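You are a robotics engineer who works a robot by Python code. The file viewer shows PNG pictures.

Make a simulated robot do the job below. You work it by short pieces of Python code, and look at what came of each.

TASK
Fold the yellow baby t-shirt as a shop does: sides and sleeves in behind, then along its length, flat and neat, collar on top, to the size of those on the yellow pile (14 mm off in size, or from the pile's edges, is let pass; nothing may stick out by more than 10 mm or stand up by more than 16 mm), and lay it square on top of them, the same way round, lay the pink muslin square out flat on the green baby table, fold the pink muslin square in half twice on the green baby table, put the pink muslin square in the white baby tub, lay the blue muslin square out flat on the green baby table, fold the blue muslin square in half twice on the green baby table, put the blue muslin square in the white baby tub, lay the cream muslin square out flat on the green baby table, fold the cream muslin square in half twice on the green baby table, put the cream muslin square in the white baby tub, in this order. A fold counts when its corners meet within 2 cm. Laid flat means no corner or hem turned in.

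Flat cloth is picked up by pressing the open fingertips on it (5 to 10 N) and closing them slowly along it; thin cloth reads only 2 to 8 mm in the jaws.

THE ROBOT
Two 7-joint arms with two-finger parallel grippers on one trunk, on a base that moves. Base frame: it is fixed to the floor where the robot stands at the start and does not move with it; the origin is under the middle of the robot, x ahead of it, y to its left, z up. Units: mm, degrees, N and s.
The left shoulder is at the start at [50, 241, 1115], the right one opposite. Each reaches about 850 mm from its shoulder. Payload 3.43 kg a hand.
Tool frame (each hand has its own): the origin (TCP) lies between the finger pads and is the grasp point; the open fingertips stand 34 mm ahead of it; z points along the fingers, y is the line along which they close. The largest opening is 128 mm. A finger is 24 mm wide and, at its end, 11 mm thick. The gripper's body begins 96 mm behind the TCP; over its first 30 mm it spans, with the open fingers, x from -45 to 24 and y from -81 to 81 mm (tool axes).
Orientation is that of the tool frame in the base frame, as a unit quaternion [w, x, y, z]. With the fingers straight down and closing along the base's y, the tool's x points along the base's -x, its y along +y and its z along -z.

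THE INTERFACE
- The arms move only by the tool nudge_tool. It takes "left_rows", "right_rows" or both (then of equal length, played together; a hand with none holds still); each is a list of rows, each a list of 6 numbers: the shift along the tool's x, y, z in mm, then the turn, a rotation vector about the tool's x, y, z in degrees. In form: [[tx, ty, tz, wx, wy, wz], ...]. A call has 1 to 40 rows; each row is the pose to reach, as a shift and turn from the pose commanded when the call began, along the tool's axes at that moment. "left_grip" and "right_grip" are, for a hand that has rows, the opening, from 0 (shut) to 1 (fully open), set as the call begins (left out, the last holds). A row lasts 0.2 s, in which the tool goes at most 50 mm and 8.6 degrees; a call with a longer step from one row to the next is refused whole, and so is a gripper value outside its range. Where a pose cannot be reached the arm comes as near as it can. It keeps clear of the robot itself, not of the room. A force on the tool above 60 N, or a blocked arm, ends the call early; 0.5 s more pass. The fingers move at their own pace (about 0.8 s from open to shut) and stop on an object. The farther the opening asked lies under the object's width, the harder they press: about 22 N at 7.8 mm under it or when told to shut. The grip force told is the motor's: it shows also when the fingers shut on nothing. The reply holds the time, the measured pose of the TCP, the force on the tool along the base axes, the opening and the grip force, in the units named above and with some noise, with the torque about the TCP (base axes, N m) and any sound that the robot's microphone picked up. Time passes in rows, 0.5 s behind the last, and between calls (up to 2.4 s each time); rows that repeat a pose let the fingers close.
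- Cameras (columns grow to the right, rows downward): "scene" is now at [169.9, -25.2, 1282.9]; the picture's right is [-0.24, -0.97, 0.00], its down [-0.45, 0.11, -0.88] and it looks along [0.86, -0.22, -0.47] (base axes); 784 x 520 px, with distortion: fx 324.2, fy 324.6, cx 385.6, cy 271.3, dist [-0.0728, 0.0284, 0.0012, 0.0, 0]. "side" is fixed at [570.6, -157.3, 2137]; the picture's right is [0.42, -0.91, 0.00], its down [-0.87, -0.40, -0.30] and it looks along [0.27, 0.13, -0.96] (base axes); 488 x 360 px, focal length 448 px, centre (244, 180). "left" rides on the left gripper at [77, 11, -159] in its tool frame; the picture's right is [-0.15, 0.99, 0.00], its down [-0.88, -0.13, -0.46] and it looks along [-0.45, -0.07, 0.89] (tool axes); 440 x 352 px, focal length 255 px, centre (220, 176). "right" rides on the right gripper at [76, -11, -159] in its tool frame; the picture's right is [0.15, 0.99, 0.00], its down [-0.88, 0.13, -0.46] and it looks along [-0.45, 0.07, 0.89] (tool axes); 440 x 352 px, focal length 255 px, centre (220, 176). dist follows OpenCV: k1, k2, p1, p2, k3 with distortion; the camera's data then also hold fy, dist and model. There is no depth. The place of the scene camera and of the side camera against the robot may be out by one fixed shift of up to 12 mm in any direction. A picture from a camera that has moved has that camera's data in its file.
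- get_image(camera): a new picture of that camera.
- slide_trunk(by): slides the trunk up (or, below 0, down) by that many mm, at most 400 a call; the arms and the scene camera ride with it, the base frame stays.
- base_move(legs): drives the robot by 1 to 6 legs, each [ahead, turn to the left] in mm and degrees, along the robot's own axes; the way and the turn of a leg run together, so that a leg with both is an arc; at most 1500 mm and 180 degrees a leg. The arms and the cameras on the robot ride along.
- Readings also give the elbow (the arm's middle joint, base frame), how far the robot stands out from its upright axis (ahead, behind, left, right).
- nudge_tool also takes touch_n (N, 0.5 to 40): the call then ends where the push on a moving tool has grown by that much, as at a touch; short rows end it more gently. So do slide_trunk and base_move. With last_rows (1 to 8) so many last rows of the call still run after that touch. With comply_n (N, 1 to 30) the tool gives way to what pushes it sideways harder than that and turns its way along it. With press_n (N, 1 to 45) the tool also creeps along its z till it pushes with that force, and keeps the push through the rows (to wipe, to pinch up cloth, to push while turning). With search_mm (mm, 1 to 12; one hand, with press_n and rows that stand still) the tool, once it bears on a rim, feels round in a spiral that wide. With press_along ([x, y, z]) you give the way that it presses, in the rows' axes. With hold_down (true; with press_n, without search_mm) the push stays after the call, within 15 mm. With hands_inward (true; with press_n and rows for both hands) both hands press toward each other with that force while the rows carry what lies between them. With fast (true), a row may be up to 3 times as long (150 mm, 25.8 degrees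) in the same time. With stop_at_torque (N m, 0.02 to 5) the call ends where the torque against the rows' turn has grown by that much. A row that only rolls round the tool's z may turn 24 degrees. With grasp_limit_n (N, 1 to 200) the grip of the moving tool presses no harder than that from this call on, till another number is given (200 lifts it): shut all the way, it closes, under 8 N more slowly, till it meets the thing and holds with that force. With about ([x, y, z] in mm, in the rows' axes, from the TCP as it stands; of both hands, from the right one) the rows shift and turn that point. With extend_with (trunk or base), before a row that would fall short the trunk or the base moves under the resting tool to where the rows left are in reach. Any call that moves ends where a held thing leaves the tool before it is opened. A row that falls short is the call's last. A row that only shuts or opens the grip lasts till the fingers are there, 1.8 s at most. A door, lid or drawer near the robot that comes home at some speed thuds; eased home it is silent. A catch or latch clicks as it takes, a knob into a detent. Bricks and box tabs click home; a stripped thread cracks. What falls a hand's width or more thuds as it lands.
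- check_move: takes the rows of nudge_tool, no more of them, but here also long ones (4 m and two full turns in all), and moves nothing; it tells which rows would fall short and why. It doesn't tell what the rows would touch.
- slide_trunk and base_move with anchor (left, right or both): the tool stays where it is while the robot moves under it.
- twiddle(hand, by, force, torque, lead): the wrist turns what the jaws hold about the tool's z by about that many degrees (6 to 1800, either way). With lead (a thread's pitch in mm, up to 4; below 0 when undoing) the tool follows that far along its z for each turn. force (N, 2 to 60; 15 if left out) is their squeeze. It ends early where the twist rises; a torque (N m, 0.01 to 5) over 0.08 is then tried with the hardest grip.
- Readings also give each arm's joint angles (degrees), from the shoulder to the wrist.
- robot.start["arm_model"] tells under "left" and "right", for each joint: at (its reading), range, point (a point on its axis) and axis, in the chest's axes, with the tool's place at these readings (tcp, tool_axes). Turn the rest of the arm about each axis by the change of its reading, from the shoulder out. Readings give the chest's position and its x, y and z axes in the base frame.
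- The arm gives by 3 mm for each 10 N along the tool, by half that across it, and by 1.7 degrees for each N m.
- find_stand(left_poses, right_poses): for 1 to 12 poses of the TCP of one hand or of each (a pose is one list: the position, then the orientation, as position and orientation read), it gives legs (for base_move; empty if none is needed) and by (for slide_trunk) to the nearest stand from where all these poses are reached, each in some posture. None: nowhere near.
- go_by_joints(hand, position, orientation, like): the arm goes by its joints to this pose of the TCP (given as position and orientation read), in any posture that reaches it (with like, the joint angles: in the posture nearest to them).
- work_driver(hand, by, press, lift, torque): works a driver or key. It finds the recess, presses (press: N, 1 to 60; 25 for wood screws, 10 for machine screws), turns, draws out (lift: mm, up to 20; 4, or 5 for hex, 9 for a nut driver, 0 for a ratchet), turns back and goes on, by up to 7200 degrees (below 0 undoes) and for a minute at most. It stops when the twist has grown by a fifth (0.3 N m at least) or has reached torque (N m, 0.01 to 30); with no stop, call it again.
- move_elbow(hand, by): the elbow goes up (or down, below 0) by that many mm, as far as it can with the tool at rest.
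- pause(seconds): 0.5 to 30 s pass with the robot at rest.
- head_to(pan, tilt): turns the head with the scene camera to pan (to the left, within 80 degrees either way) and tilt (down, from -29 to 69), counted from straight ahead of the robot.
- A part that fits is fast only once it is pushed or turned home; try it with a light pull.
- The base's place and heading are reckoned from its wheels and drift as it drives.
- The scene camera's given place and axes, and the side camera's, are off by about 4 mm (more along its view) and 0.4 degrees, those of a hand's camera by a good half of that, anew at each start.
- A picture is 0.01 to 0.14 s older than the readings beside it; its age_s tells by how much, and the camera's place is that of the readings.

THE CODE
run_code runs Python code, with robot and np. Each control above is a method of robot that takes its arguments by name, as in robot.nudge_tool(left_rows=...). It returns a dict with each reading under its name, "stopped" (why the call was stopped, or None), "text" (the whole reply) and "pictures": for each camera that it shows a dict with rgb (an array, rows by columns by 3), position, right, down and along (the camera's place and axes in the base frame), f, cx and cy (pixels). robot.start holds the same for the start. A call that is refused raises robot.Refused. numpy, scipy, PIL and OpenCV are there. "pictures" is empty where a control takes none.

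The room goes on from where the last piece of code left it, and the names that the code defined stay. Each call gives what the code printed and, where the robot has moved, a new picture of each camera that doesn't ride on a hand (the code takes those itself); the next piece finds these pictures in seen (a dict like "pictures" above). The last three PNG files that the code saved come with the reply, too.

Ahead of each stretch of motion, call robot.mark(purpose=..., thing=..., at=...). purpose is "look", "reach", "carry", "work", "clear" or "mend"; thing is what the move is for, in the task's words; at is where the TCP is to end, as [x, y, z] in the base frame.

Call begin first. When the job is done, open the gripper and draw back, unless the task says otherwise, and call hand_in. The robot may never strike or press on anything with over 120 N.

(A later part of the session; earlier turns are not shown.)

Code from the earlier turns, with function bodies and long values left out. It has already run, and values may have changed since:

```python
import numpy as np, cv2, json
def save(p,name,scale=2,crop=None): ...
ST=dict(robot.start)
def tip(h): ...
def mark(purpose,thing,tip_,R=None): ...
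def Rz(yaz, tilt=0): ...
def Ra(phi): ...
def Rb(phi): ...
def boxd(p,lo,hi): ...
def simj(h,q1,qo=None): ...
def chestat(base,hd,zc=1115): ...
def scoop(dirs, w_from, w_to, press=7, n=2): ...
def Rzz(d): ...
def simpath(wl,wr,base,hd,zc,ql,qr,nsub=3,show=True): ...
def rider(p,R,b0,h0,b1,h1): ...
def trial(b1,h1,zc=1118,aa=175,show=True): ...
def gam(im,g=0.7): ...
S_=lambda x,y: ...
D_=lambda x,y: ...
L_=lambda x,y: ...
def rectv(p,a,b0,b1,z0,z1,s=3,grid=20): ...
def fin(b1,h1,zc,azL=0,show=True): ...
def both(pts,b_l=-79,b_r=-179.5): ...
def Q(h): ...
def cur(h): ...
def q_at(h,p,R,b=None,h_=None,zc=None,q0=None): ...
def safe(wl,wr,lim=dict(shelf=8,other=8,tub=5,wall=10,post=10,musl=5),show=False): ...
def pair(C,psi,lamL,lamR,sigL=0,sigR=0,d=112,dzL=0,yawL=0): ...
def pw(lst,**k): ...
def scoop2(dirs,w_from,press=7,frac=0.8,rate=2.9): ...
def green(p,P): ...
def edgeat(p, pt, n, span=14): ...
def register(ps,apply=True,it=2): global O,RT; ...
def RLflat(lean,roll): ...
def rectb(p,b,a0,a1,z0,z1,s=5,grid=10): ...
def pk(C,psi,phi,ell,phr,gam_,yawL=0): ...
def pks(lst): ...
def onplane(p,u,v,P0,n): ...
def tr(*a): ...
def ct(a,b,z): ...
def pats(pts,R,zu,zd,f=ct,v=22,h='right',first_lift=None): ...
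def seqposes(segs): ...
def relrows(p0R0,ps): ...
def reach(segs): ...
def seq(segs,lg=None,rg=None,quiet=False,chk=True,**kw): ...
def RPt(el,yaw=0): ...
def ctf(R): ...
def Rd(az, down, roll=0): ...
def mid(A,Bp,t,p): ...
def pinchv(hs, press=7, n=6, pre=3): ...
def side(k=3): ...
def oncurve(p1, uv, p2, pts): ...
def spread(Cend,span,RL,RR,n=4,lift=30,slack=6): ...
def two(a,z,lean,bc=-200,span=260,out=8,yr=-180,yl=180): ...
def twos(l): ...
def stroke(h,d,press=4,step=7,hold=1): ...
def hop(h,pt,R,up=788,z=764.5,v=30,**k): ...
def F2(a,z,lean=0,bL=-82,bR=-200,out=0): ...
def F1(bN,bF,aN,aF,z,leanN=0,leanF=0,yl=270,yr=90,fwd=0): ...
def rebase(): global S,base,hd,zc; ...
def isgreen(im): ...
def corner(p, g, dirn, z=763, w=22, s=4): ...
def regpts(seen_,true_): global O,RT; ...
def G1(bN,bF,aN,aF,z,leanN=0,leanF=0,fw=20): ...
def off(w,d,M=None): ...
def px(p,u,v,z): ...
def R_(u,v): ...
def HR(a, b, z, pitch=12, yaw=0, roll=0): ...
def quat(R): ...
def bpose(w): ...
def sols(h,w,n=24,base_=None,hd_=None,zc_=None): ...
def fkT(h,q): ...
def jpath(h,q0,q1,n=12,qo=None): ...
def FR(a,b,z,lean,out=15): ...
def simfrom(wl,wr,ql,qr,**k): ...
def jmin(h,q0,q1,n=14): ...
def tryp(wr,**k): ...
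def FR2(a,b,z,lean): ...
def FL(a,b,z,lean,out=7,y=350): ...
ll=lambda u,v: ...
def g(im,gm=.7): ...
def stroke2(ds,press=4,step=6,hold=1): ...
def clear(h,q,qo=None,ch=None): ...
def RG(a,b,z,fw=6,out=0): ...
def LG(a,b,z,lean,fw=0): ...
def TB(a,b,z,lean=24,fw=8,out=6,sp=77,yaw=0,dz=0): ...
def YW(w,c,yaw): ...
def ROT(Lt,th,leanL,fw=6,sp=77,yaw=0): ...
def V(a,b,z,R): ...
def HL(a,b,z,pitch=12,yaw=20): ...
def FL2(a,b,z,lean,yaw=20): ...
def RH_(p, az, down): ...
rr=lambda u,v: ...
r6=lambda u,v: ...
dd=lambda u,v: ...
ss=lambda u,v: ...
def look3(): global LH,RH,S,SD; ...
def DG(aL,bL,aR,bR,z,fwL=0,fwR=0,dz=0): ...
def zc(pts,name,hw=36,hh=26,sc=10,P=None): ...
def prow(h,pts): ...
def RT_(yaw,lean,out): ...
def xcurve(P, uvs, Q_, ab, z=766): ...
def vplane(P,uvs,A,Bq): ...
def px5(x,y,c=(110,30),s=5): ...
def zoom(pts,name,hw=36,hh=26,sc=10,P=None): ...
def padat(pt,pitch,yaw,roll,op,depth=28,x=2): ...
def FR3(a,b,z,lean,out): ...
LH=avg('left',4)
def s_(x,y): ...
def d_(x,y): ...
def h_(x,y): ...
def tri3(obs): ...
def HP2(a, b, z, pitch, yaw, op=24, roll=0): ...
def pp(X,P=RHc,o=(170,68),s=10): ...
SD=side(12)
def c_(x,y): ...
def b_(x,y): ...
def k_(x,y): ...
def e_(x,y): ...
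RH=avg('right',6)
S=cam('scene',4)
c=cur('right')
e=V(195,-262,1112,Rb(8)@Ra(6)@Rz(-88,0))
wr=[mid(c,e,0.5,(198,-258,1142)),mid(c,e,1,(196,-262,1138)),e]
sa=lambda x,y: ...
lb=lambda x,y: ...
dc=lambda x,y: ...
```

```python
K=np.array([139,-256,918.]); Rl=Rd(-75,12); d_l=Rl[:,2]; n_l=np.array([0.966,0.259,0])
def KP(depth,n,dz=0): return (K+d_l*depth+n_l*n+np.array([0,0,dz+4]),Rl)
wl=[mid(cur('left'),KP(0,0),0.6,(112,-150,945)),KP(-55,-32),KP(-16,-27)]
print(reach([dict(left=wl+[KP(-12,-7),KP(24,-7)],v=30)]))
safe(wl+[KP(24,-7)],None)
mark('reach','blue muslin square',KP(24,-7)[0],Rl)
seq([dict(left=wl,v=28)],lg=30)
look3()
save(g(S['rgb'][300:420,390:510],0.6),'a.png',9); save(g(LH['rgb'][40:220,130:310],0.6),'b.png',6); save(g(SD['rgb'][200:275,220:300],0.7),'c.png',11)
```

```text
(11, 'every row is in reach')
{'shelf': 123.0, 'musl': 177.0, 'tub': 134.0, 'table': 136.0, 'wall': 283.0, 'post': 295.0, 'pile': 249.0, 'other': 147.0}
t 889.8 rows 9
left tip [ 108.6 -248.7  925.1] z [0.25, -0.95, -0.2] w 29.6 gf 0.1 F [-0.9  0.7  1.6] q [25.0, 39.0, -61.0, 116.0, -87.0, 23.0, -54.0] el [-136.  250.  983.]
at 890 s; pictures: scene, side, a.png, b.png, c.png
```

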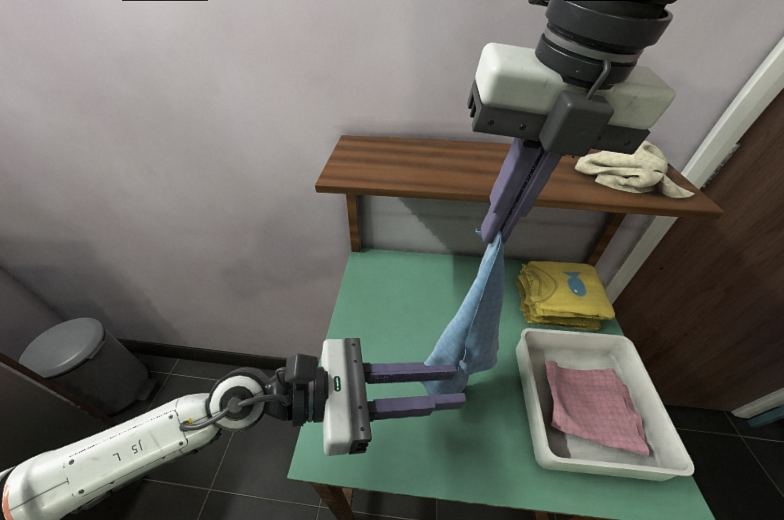

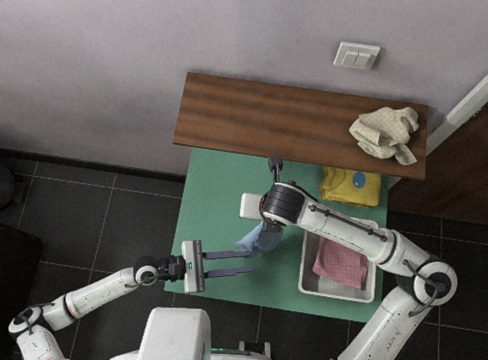

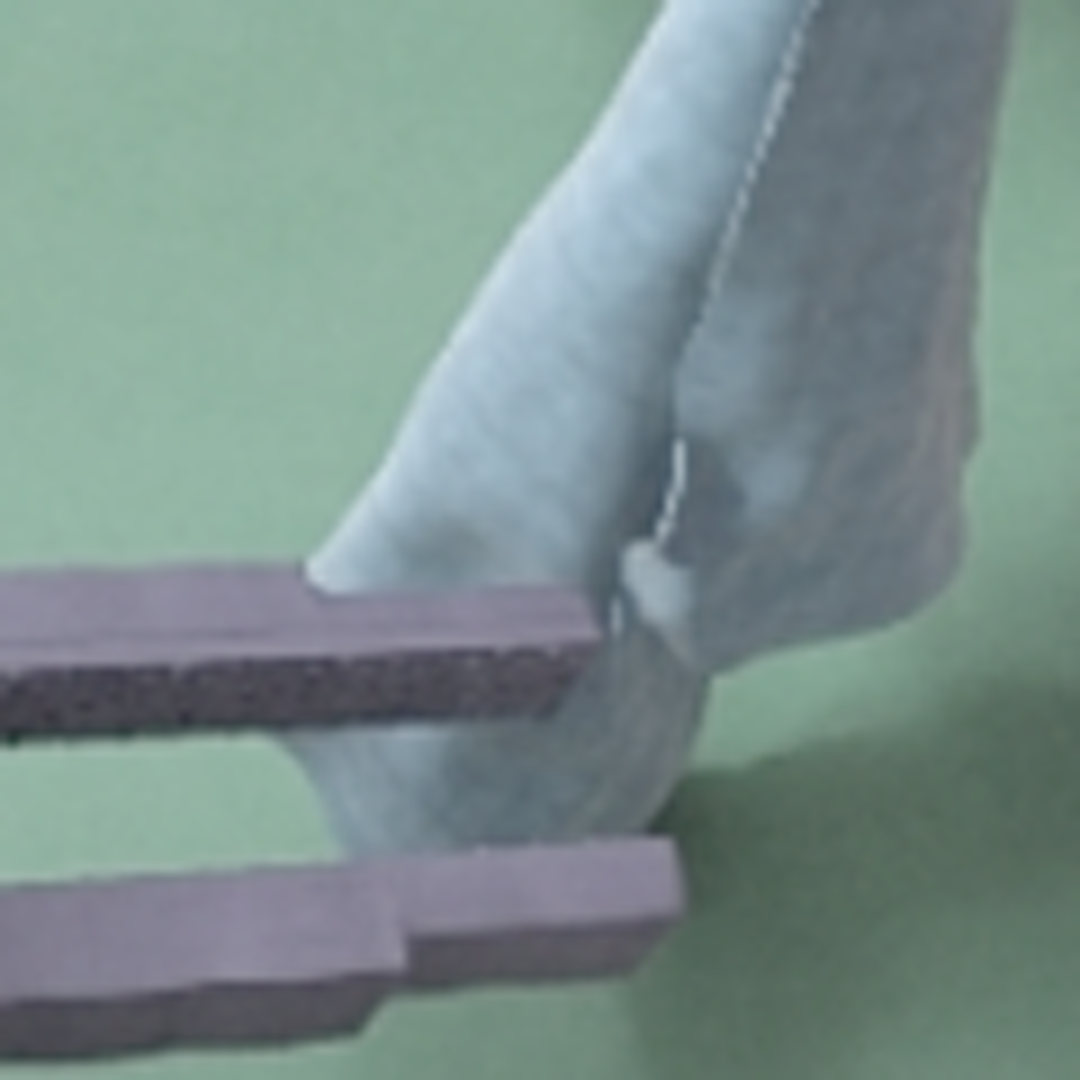

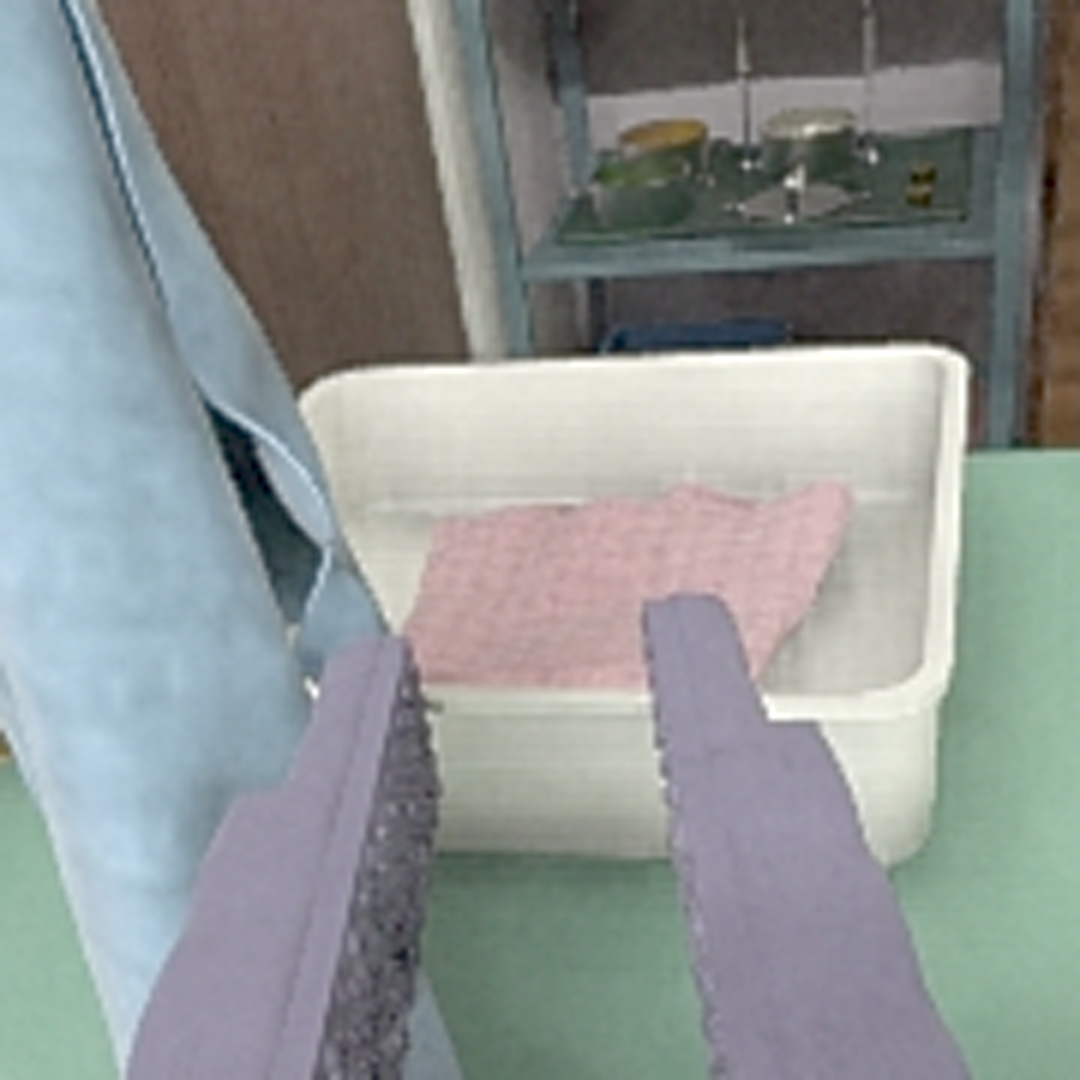

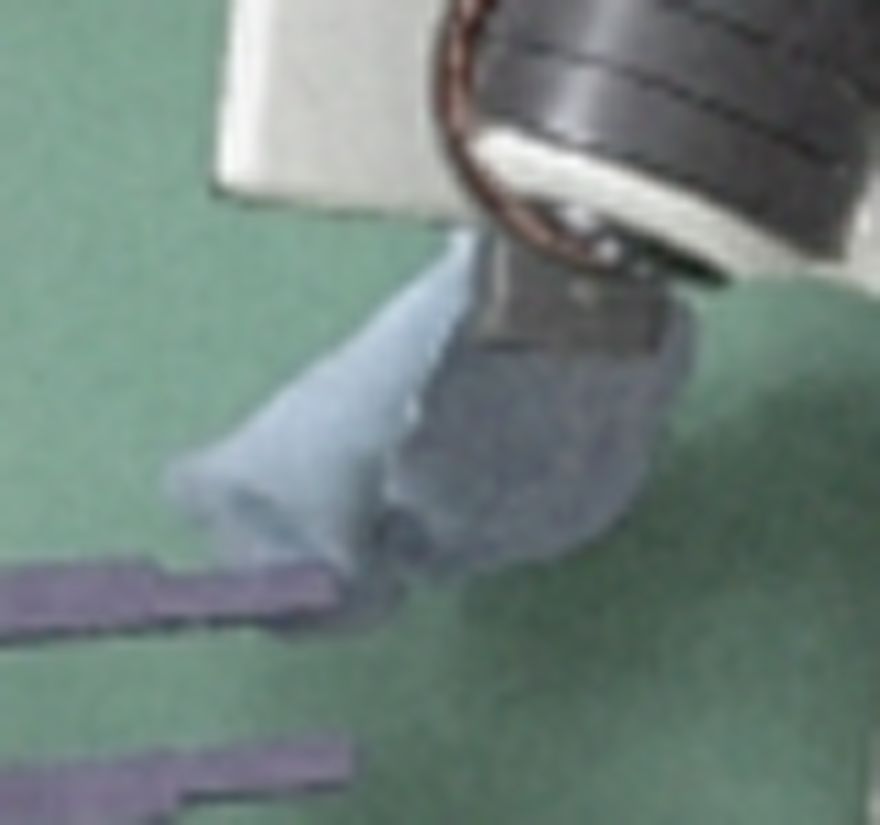

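```python
seq([dict(left=[KP(-14,-2)],v=7)])
look3()
save(g(S['rgb'][290:410,390:510],0.6),'a.png',9); save(g(LH['rgb'][40:220,130:310],0.6),'b.png',6); save(g(SD['rgb'][200:275,220:300],0.7),'c.png',11)
```

```text
t 891.3 rows 6
left tip [ 133.5 -243.4  925.2] z [0.25, -0.95, -0.2] w 29.6 gf 0.1 F [-2.4 -0.4  1.3] q [26.0, 37.0, -59.0, 111.0, -82.0, 27.0, -59.0] el [-126.  243.  982.]
at 892 s; pictures: scene, side, a.png, b.png, c.png
```

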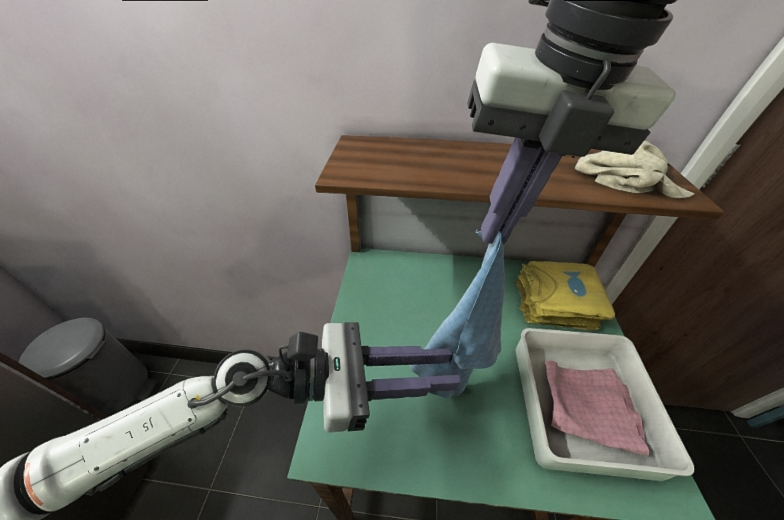

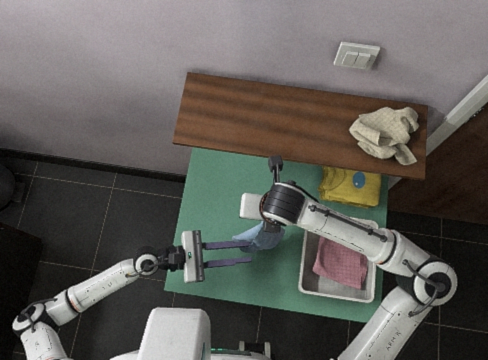

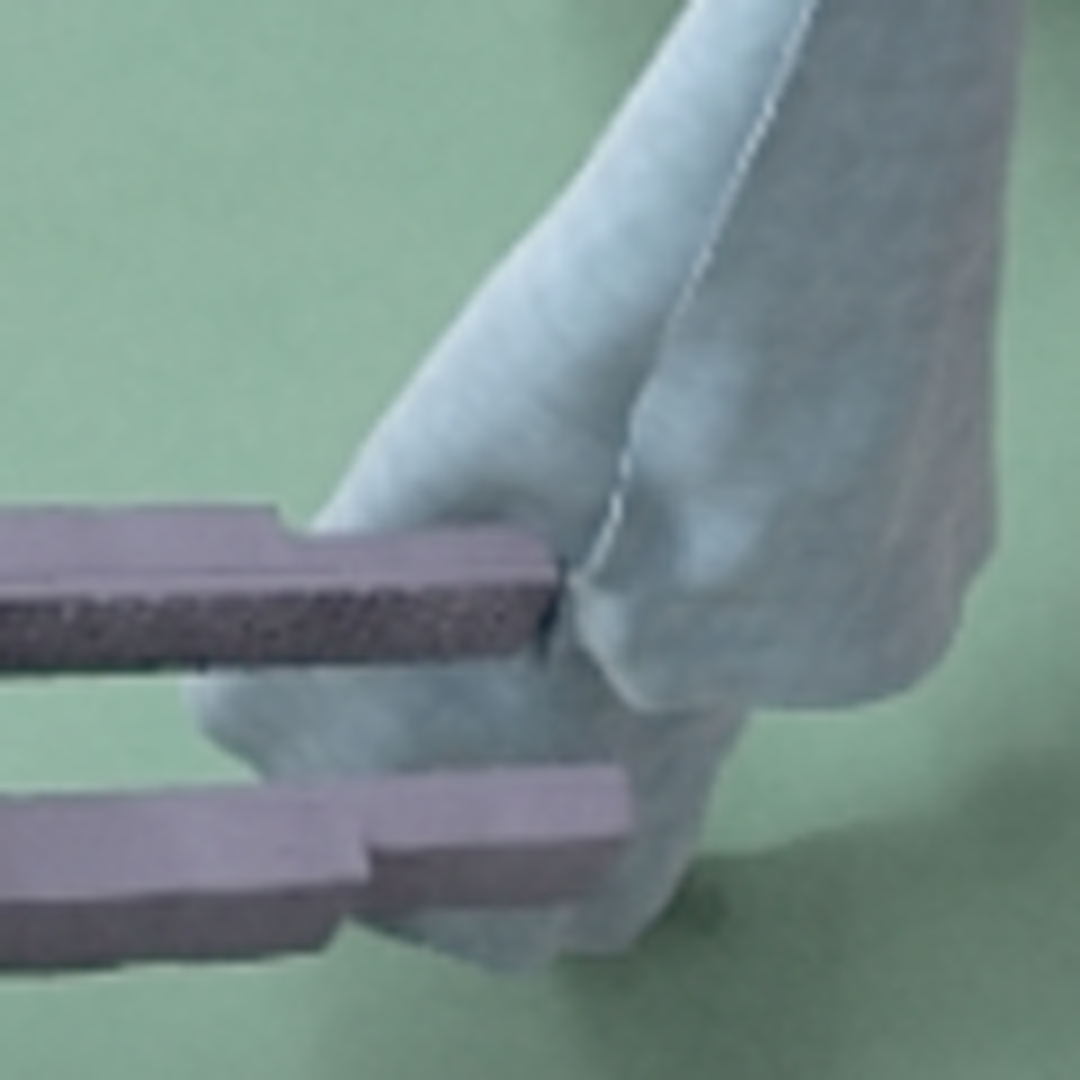

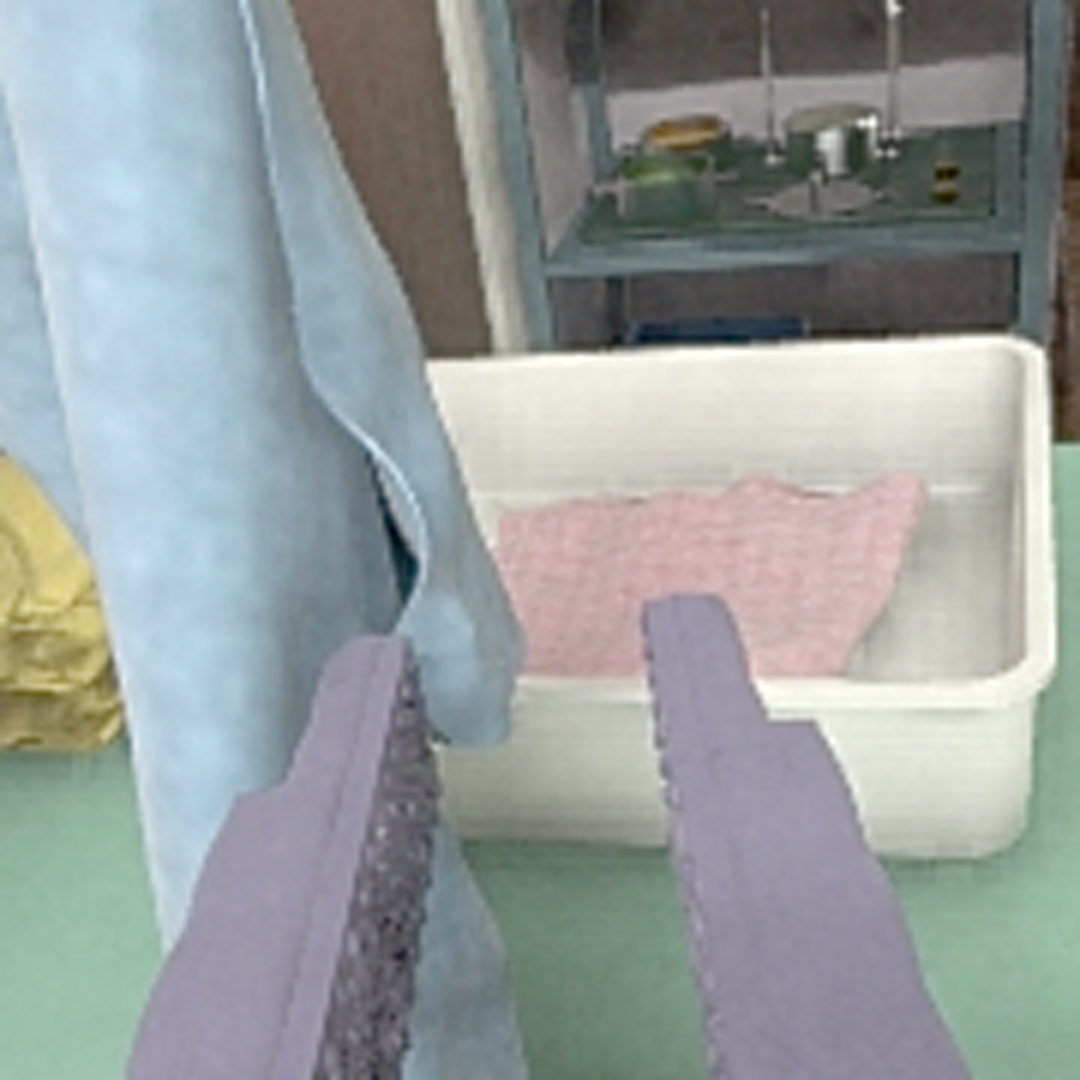

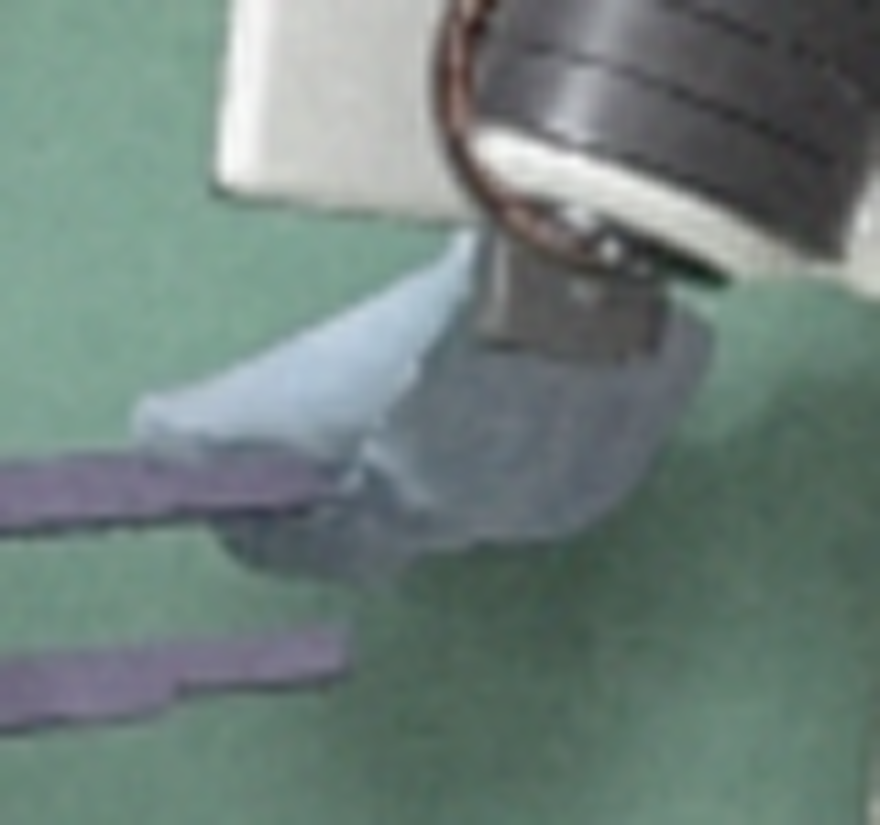

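```python
seq([dict(left=[KP(-20,6),KP(-20,34)],v=9)])
look3()
save(g(S['rgb'][270:390,390:510],0.6),'a.png',9); save(g(LH['rgb'][40:220,130:310],0.6),'b.png',6); save(g(SD['rgb'][200:275,220:300],0.7),'c.png',11)
```

```text
t 893.2 rows 7
left tip [ 166.8 -227.6  926.1] z [0.25, -0.95, -0.21] w 29.6 gf 0.0 F [-1.   0.3  1.2] q [28.0, 35.0, -55.0, 105.0, -75.0, 32.0, -65.0] el [-116.  238.  982.]
at 894 s; pictures: scene, side, a.png, b.png, c.png
```

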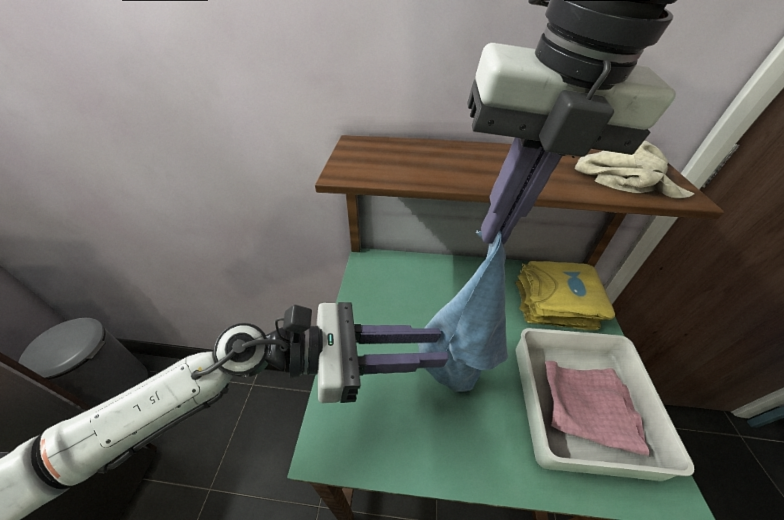

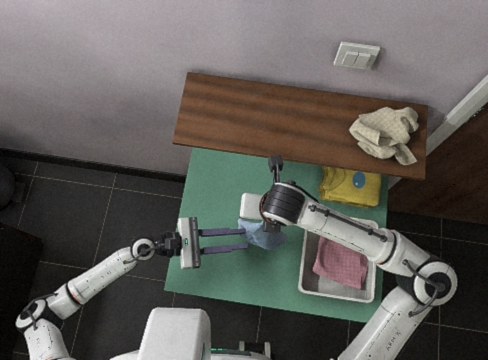

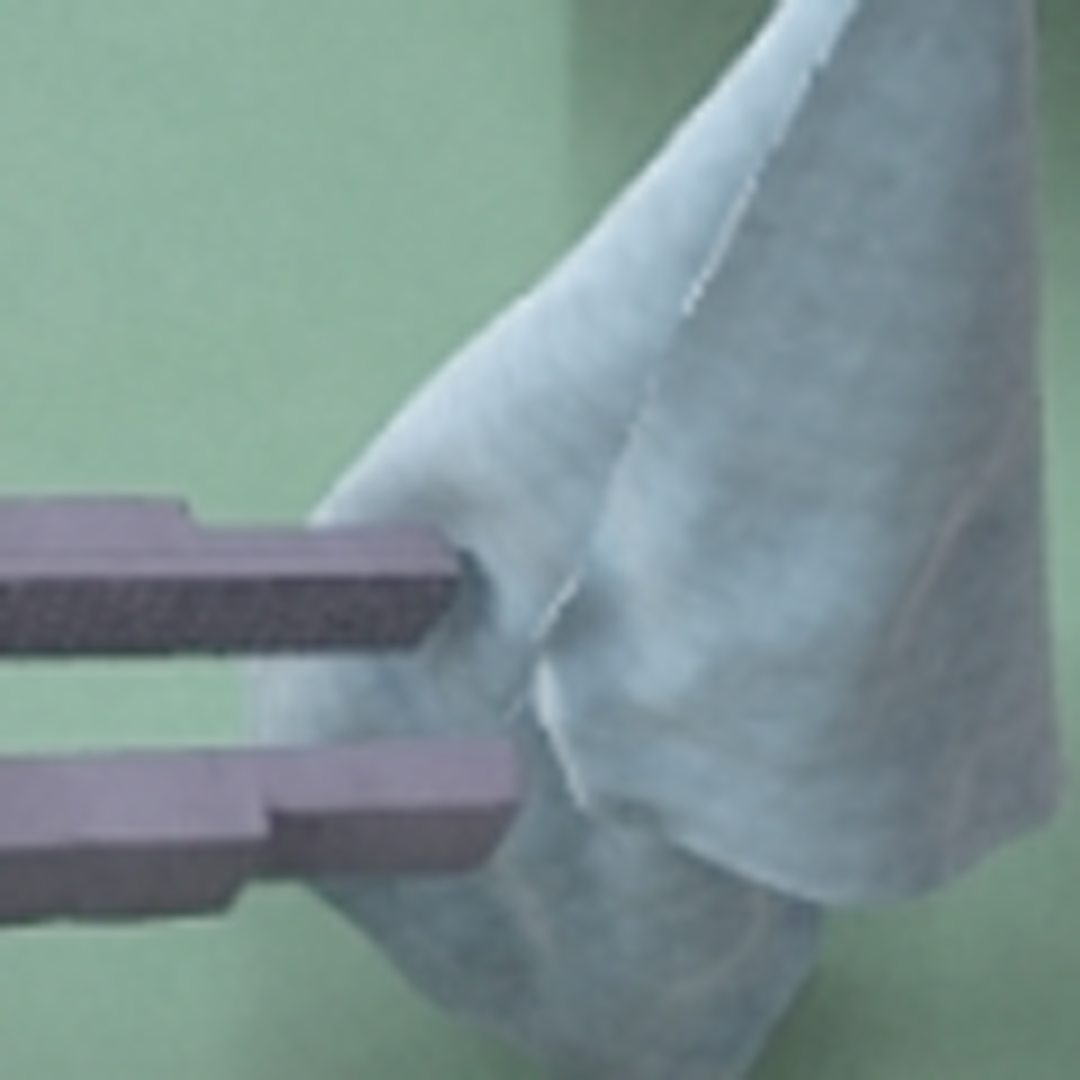

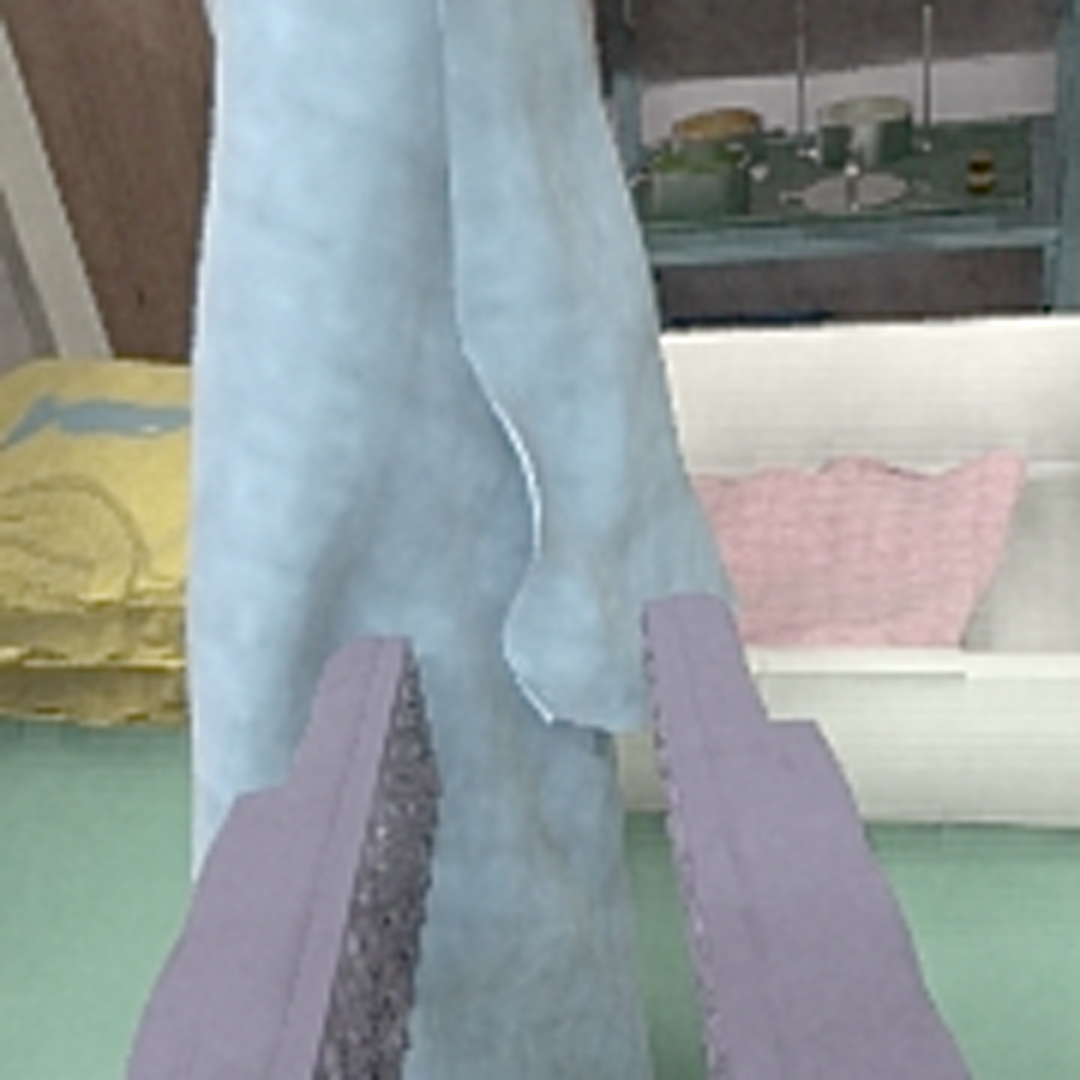

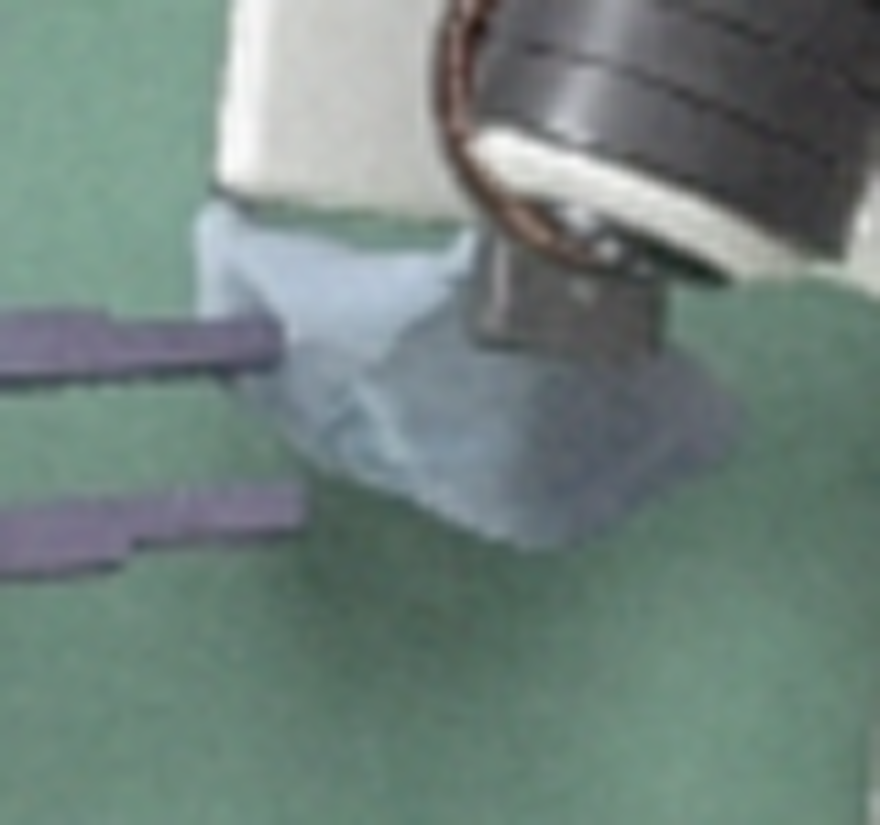

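```python
look3()
sa=lambda x,y:(390+x/9-0.5,270+y/9-0.5); lb=lambda x,y:(130+x/6-0.5,40+y/6-0.5)
save(g(S['rgb'][270:390,390:510],0.6),'a.png',9); save(g(LH['rgb'][40:220,130:310],0.6),'b.png',6)
print('crease',tri3([(S,sa(540,675)),(LH,lb(505,645))]))
print('bottom',tri3([(S,sa(590,810)),(LH,lb(550,720))]))
print('panel',tri3([(S,sa(850,905)),(SD,dc(545,548))]))
print('hem',tri3([(S,sa(575,590)),(LH,lb(535,480))]),tri3([(S,sa(640,420)),(LH,lb(465,345))]))
print('fold',tri3([(S,sa(1060,810)),(SD,dc(745,420))]))
print(tip('left'))
```

```text
crease (array([ 175.7, -240. ,  921.5]), [0.9, 0.9])
bottom (array([ 171.5, -252.9,  895.9]), [5.5, 5.5])
panel (array([ 152.3, -296. ,  893.5]), [0.8, 0.8])
hem (array([ 170.2, -241. ,  949. ]), [2.5, 2.5]) (array([ 183.5, -248.8,  968.1]), [7.9, 7.9])
fold (array([ 197.5, -346.4,  856.4]), [1.2, 1.2])
[ 166.8 -227.6  926.1]
at 894 s; pictures: a.png, b.png
```

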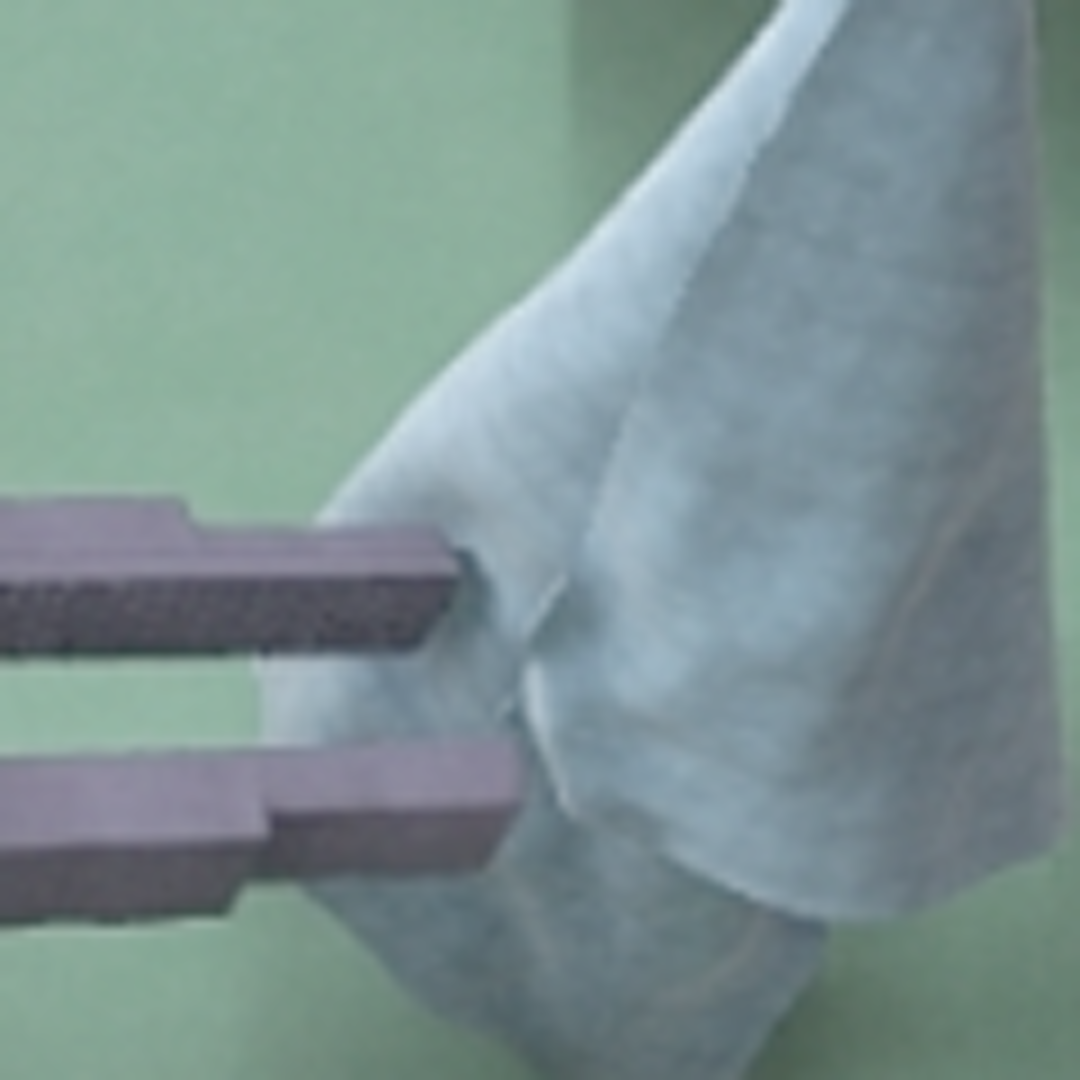

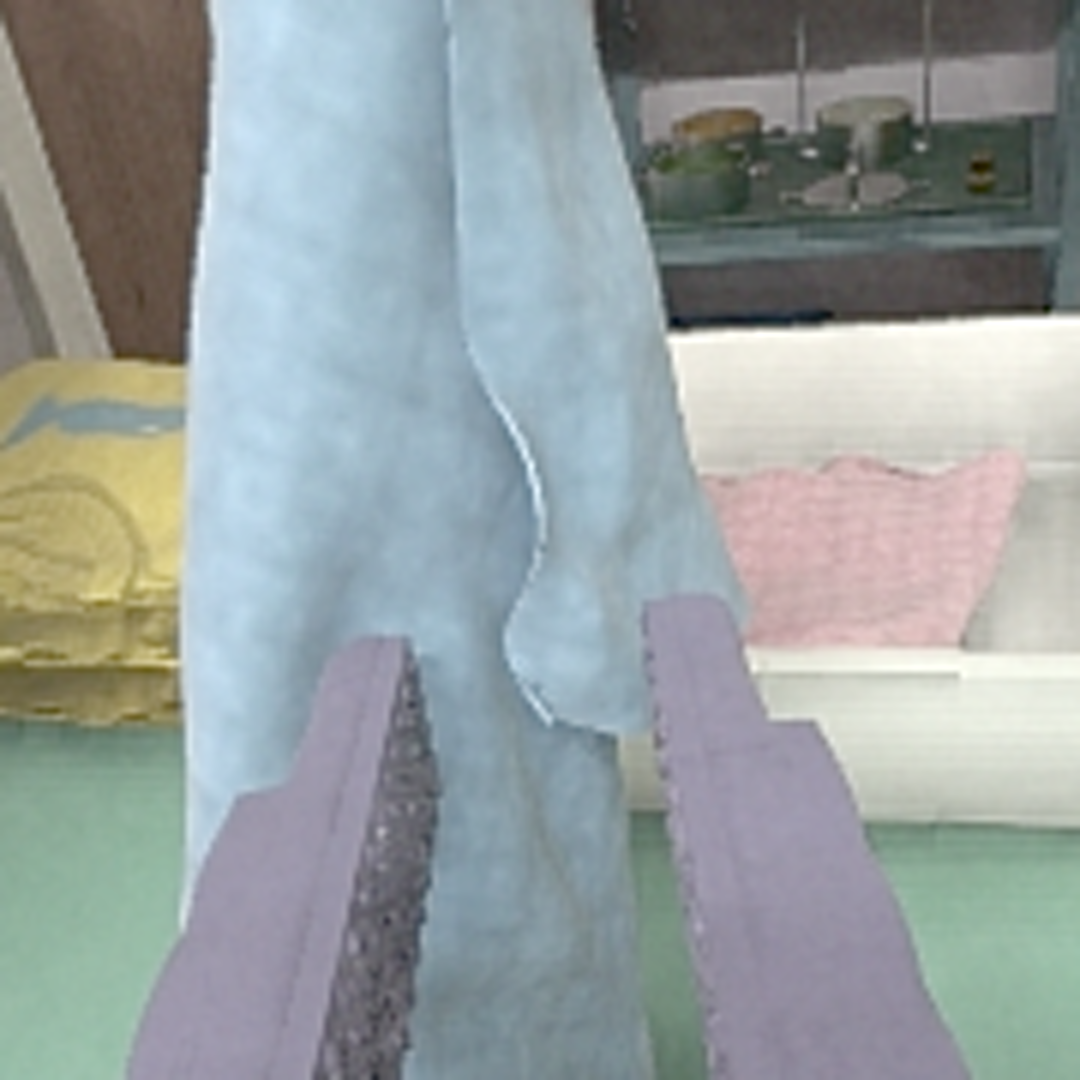

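```python
def LP(fa,fb,z,az,op=38,dn=12):
    # left hand level; (fa,fb) = tip edge of the far pad
    n=np.array([np.cos(np.radians(az+90)),np.sin(np.radians(az+90)),0]); return (np.array([fa,fb,z],float)-n*op/2,Rd(az,dn))
wl=[LP(198,-232,922,-88),LP(214,-242,918,-98)]
safe(wl,None)
seq([dict(left=wl,v=8,w=5)],lg=38)
look3()
save(g(S['rgb'][270:390,390:510],0.6),'a.png',9); save(g(LH['rgb'][40:220,130:310],0.6),'b.png',6); save(g(SD['rgb'][200:275,220:300],0.7),'c.png',11)
```

```text
{'shelf': 92.0, 'musl': 177.0, 'tub': 172.0, 'table': 137.0, 'wall': 268.0, 'post': 243.0, 'pile': 237.0, 'other': 171.0}
t 896.0 rows 8
left tip [ 195.1 -238.8  917.6] z [-0.14, -0.97, -0.2] w 37.6 gf 0.1 F [-0.7  0.3  2.4] q [42.0, 19.0, -53.0, 70.0, -59.0, 68.0, -87.0] el [-31. 165. 996.]
at 896 s; pictures: scene, side, a.png, b.png, c.png
```

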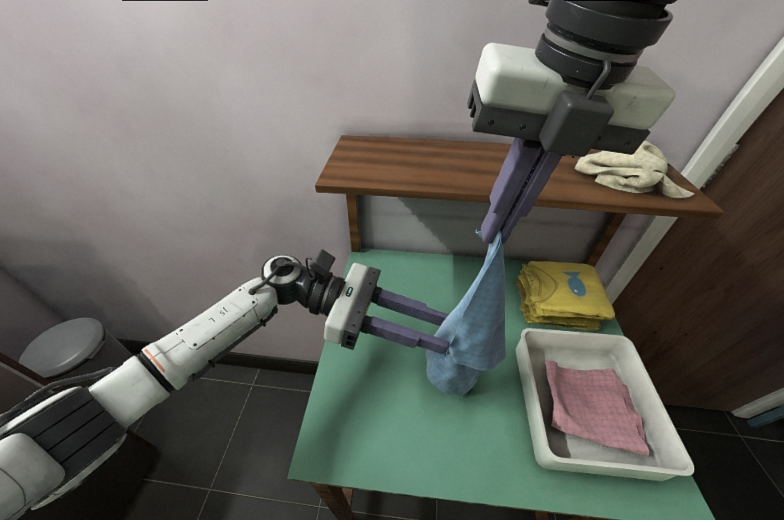

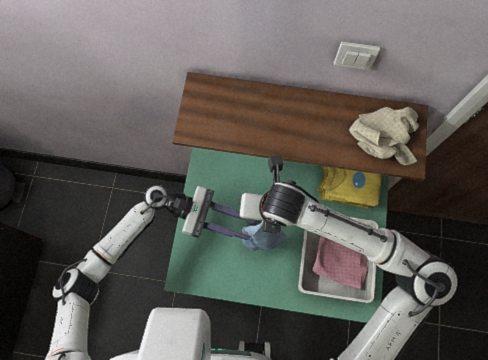

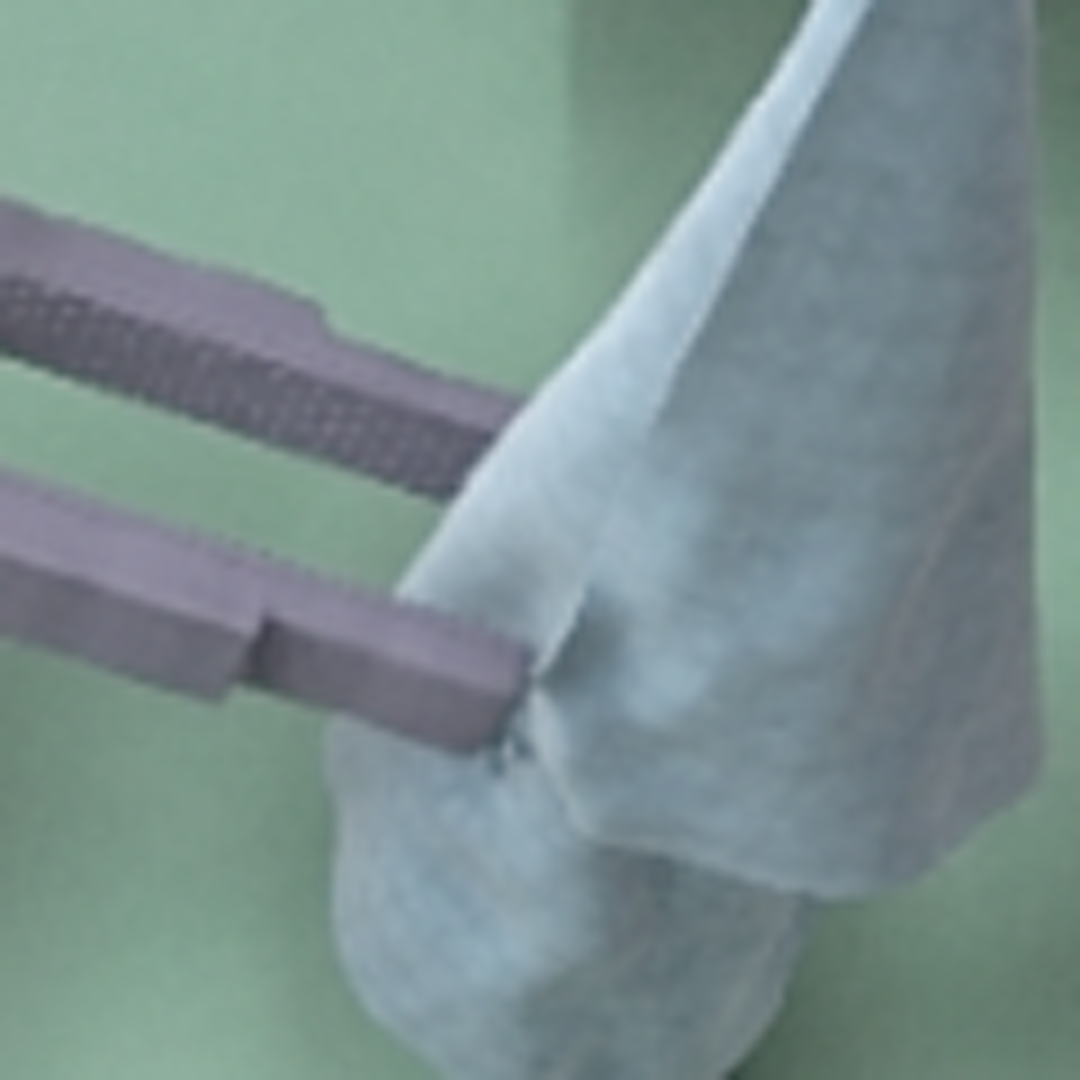

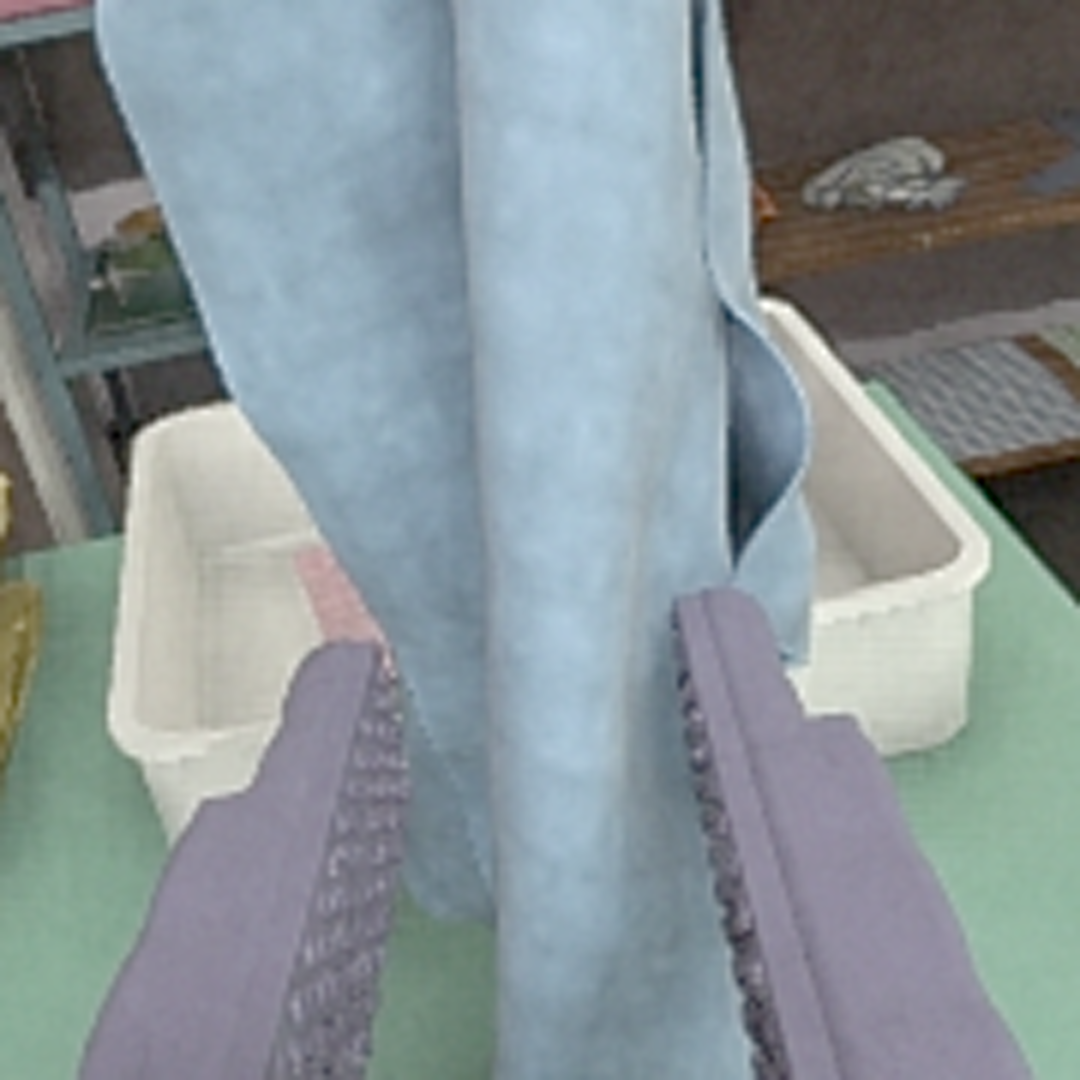

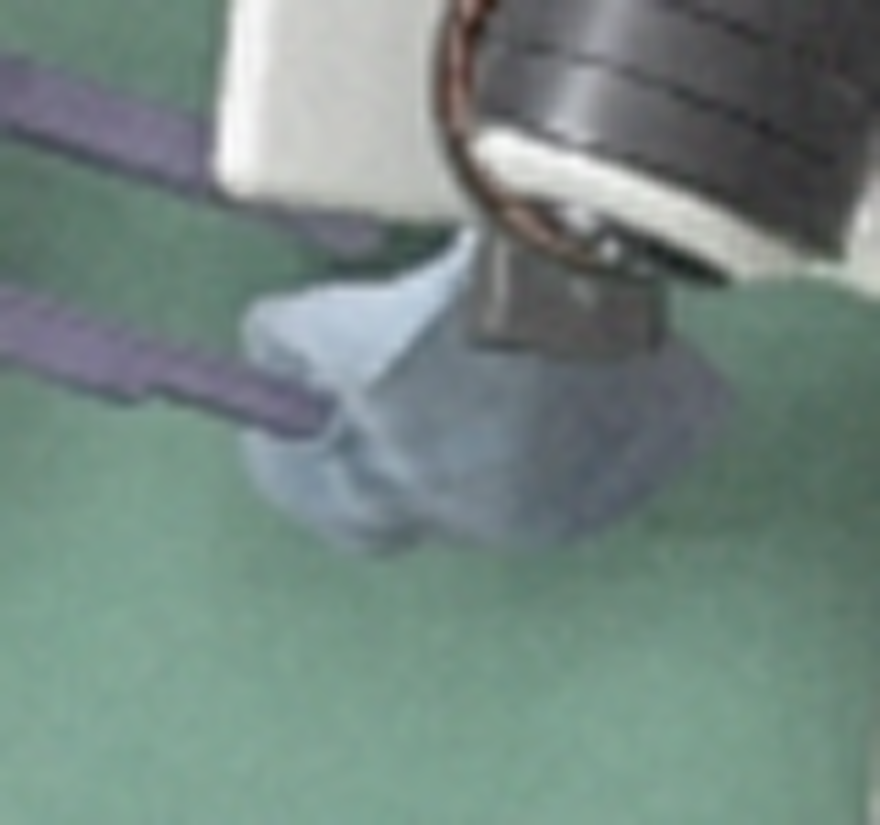

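```python
wl=[LP(215,-200,926,-96,32),LP(175,-180,940,-88,30),LP(128,-190,950,-82,30),LP(124,-222,950,-80,30)]
print(reach([dict(left=wl,v=22)])); safe(wl,None)
mark('mend','blue muslin square',wl[-1][0],wl[-1][1])
seq([dict(left=wl,v=22)],lg=30)
look3()
save(g(S['rgb'][280:400,390:510],0.6),'a.png',9); save(g(LH['rgb'][40:220,130:310],0.6),'b.png',6); save(g(SD['rgb'][200:275,220:300],0.7),'c.png',11)
```

```text
(11, 'every row is in reach')
{'shelf': 89.0, 'musl': 177.0, 'tub': 172.0, 'table': 136.0, 'wall': 267.0, 'post': 243.0, 'pile': 237.0, 'other': 161.0}
t 900.4 rows 11
left tip [ 109.6 -224.7  950.8] z [0.17, -0.96, -0.2] w 29.6 gf 0.1 F [-0.8 -0.4  1.8] q [26.0, 41.0, -55.0, 116.0, -76.0, 33.0, -61.0] el [-134.  261.  994.]
at 901 s; pictures: scene, side, a.png, b.png, c.png
```

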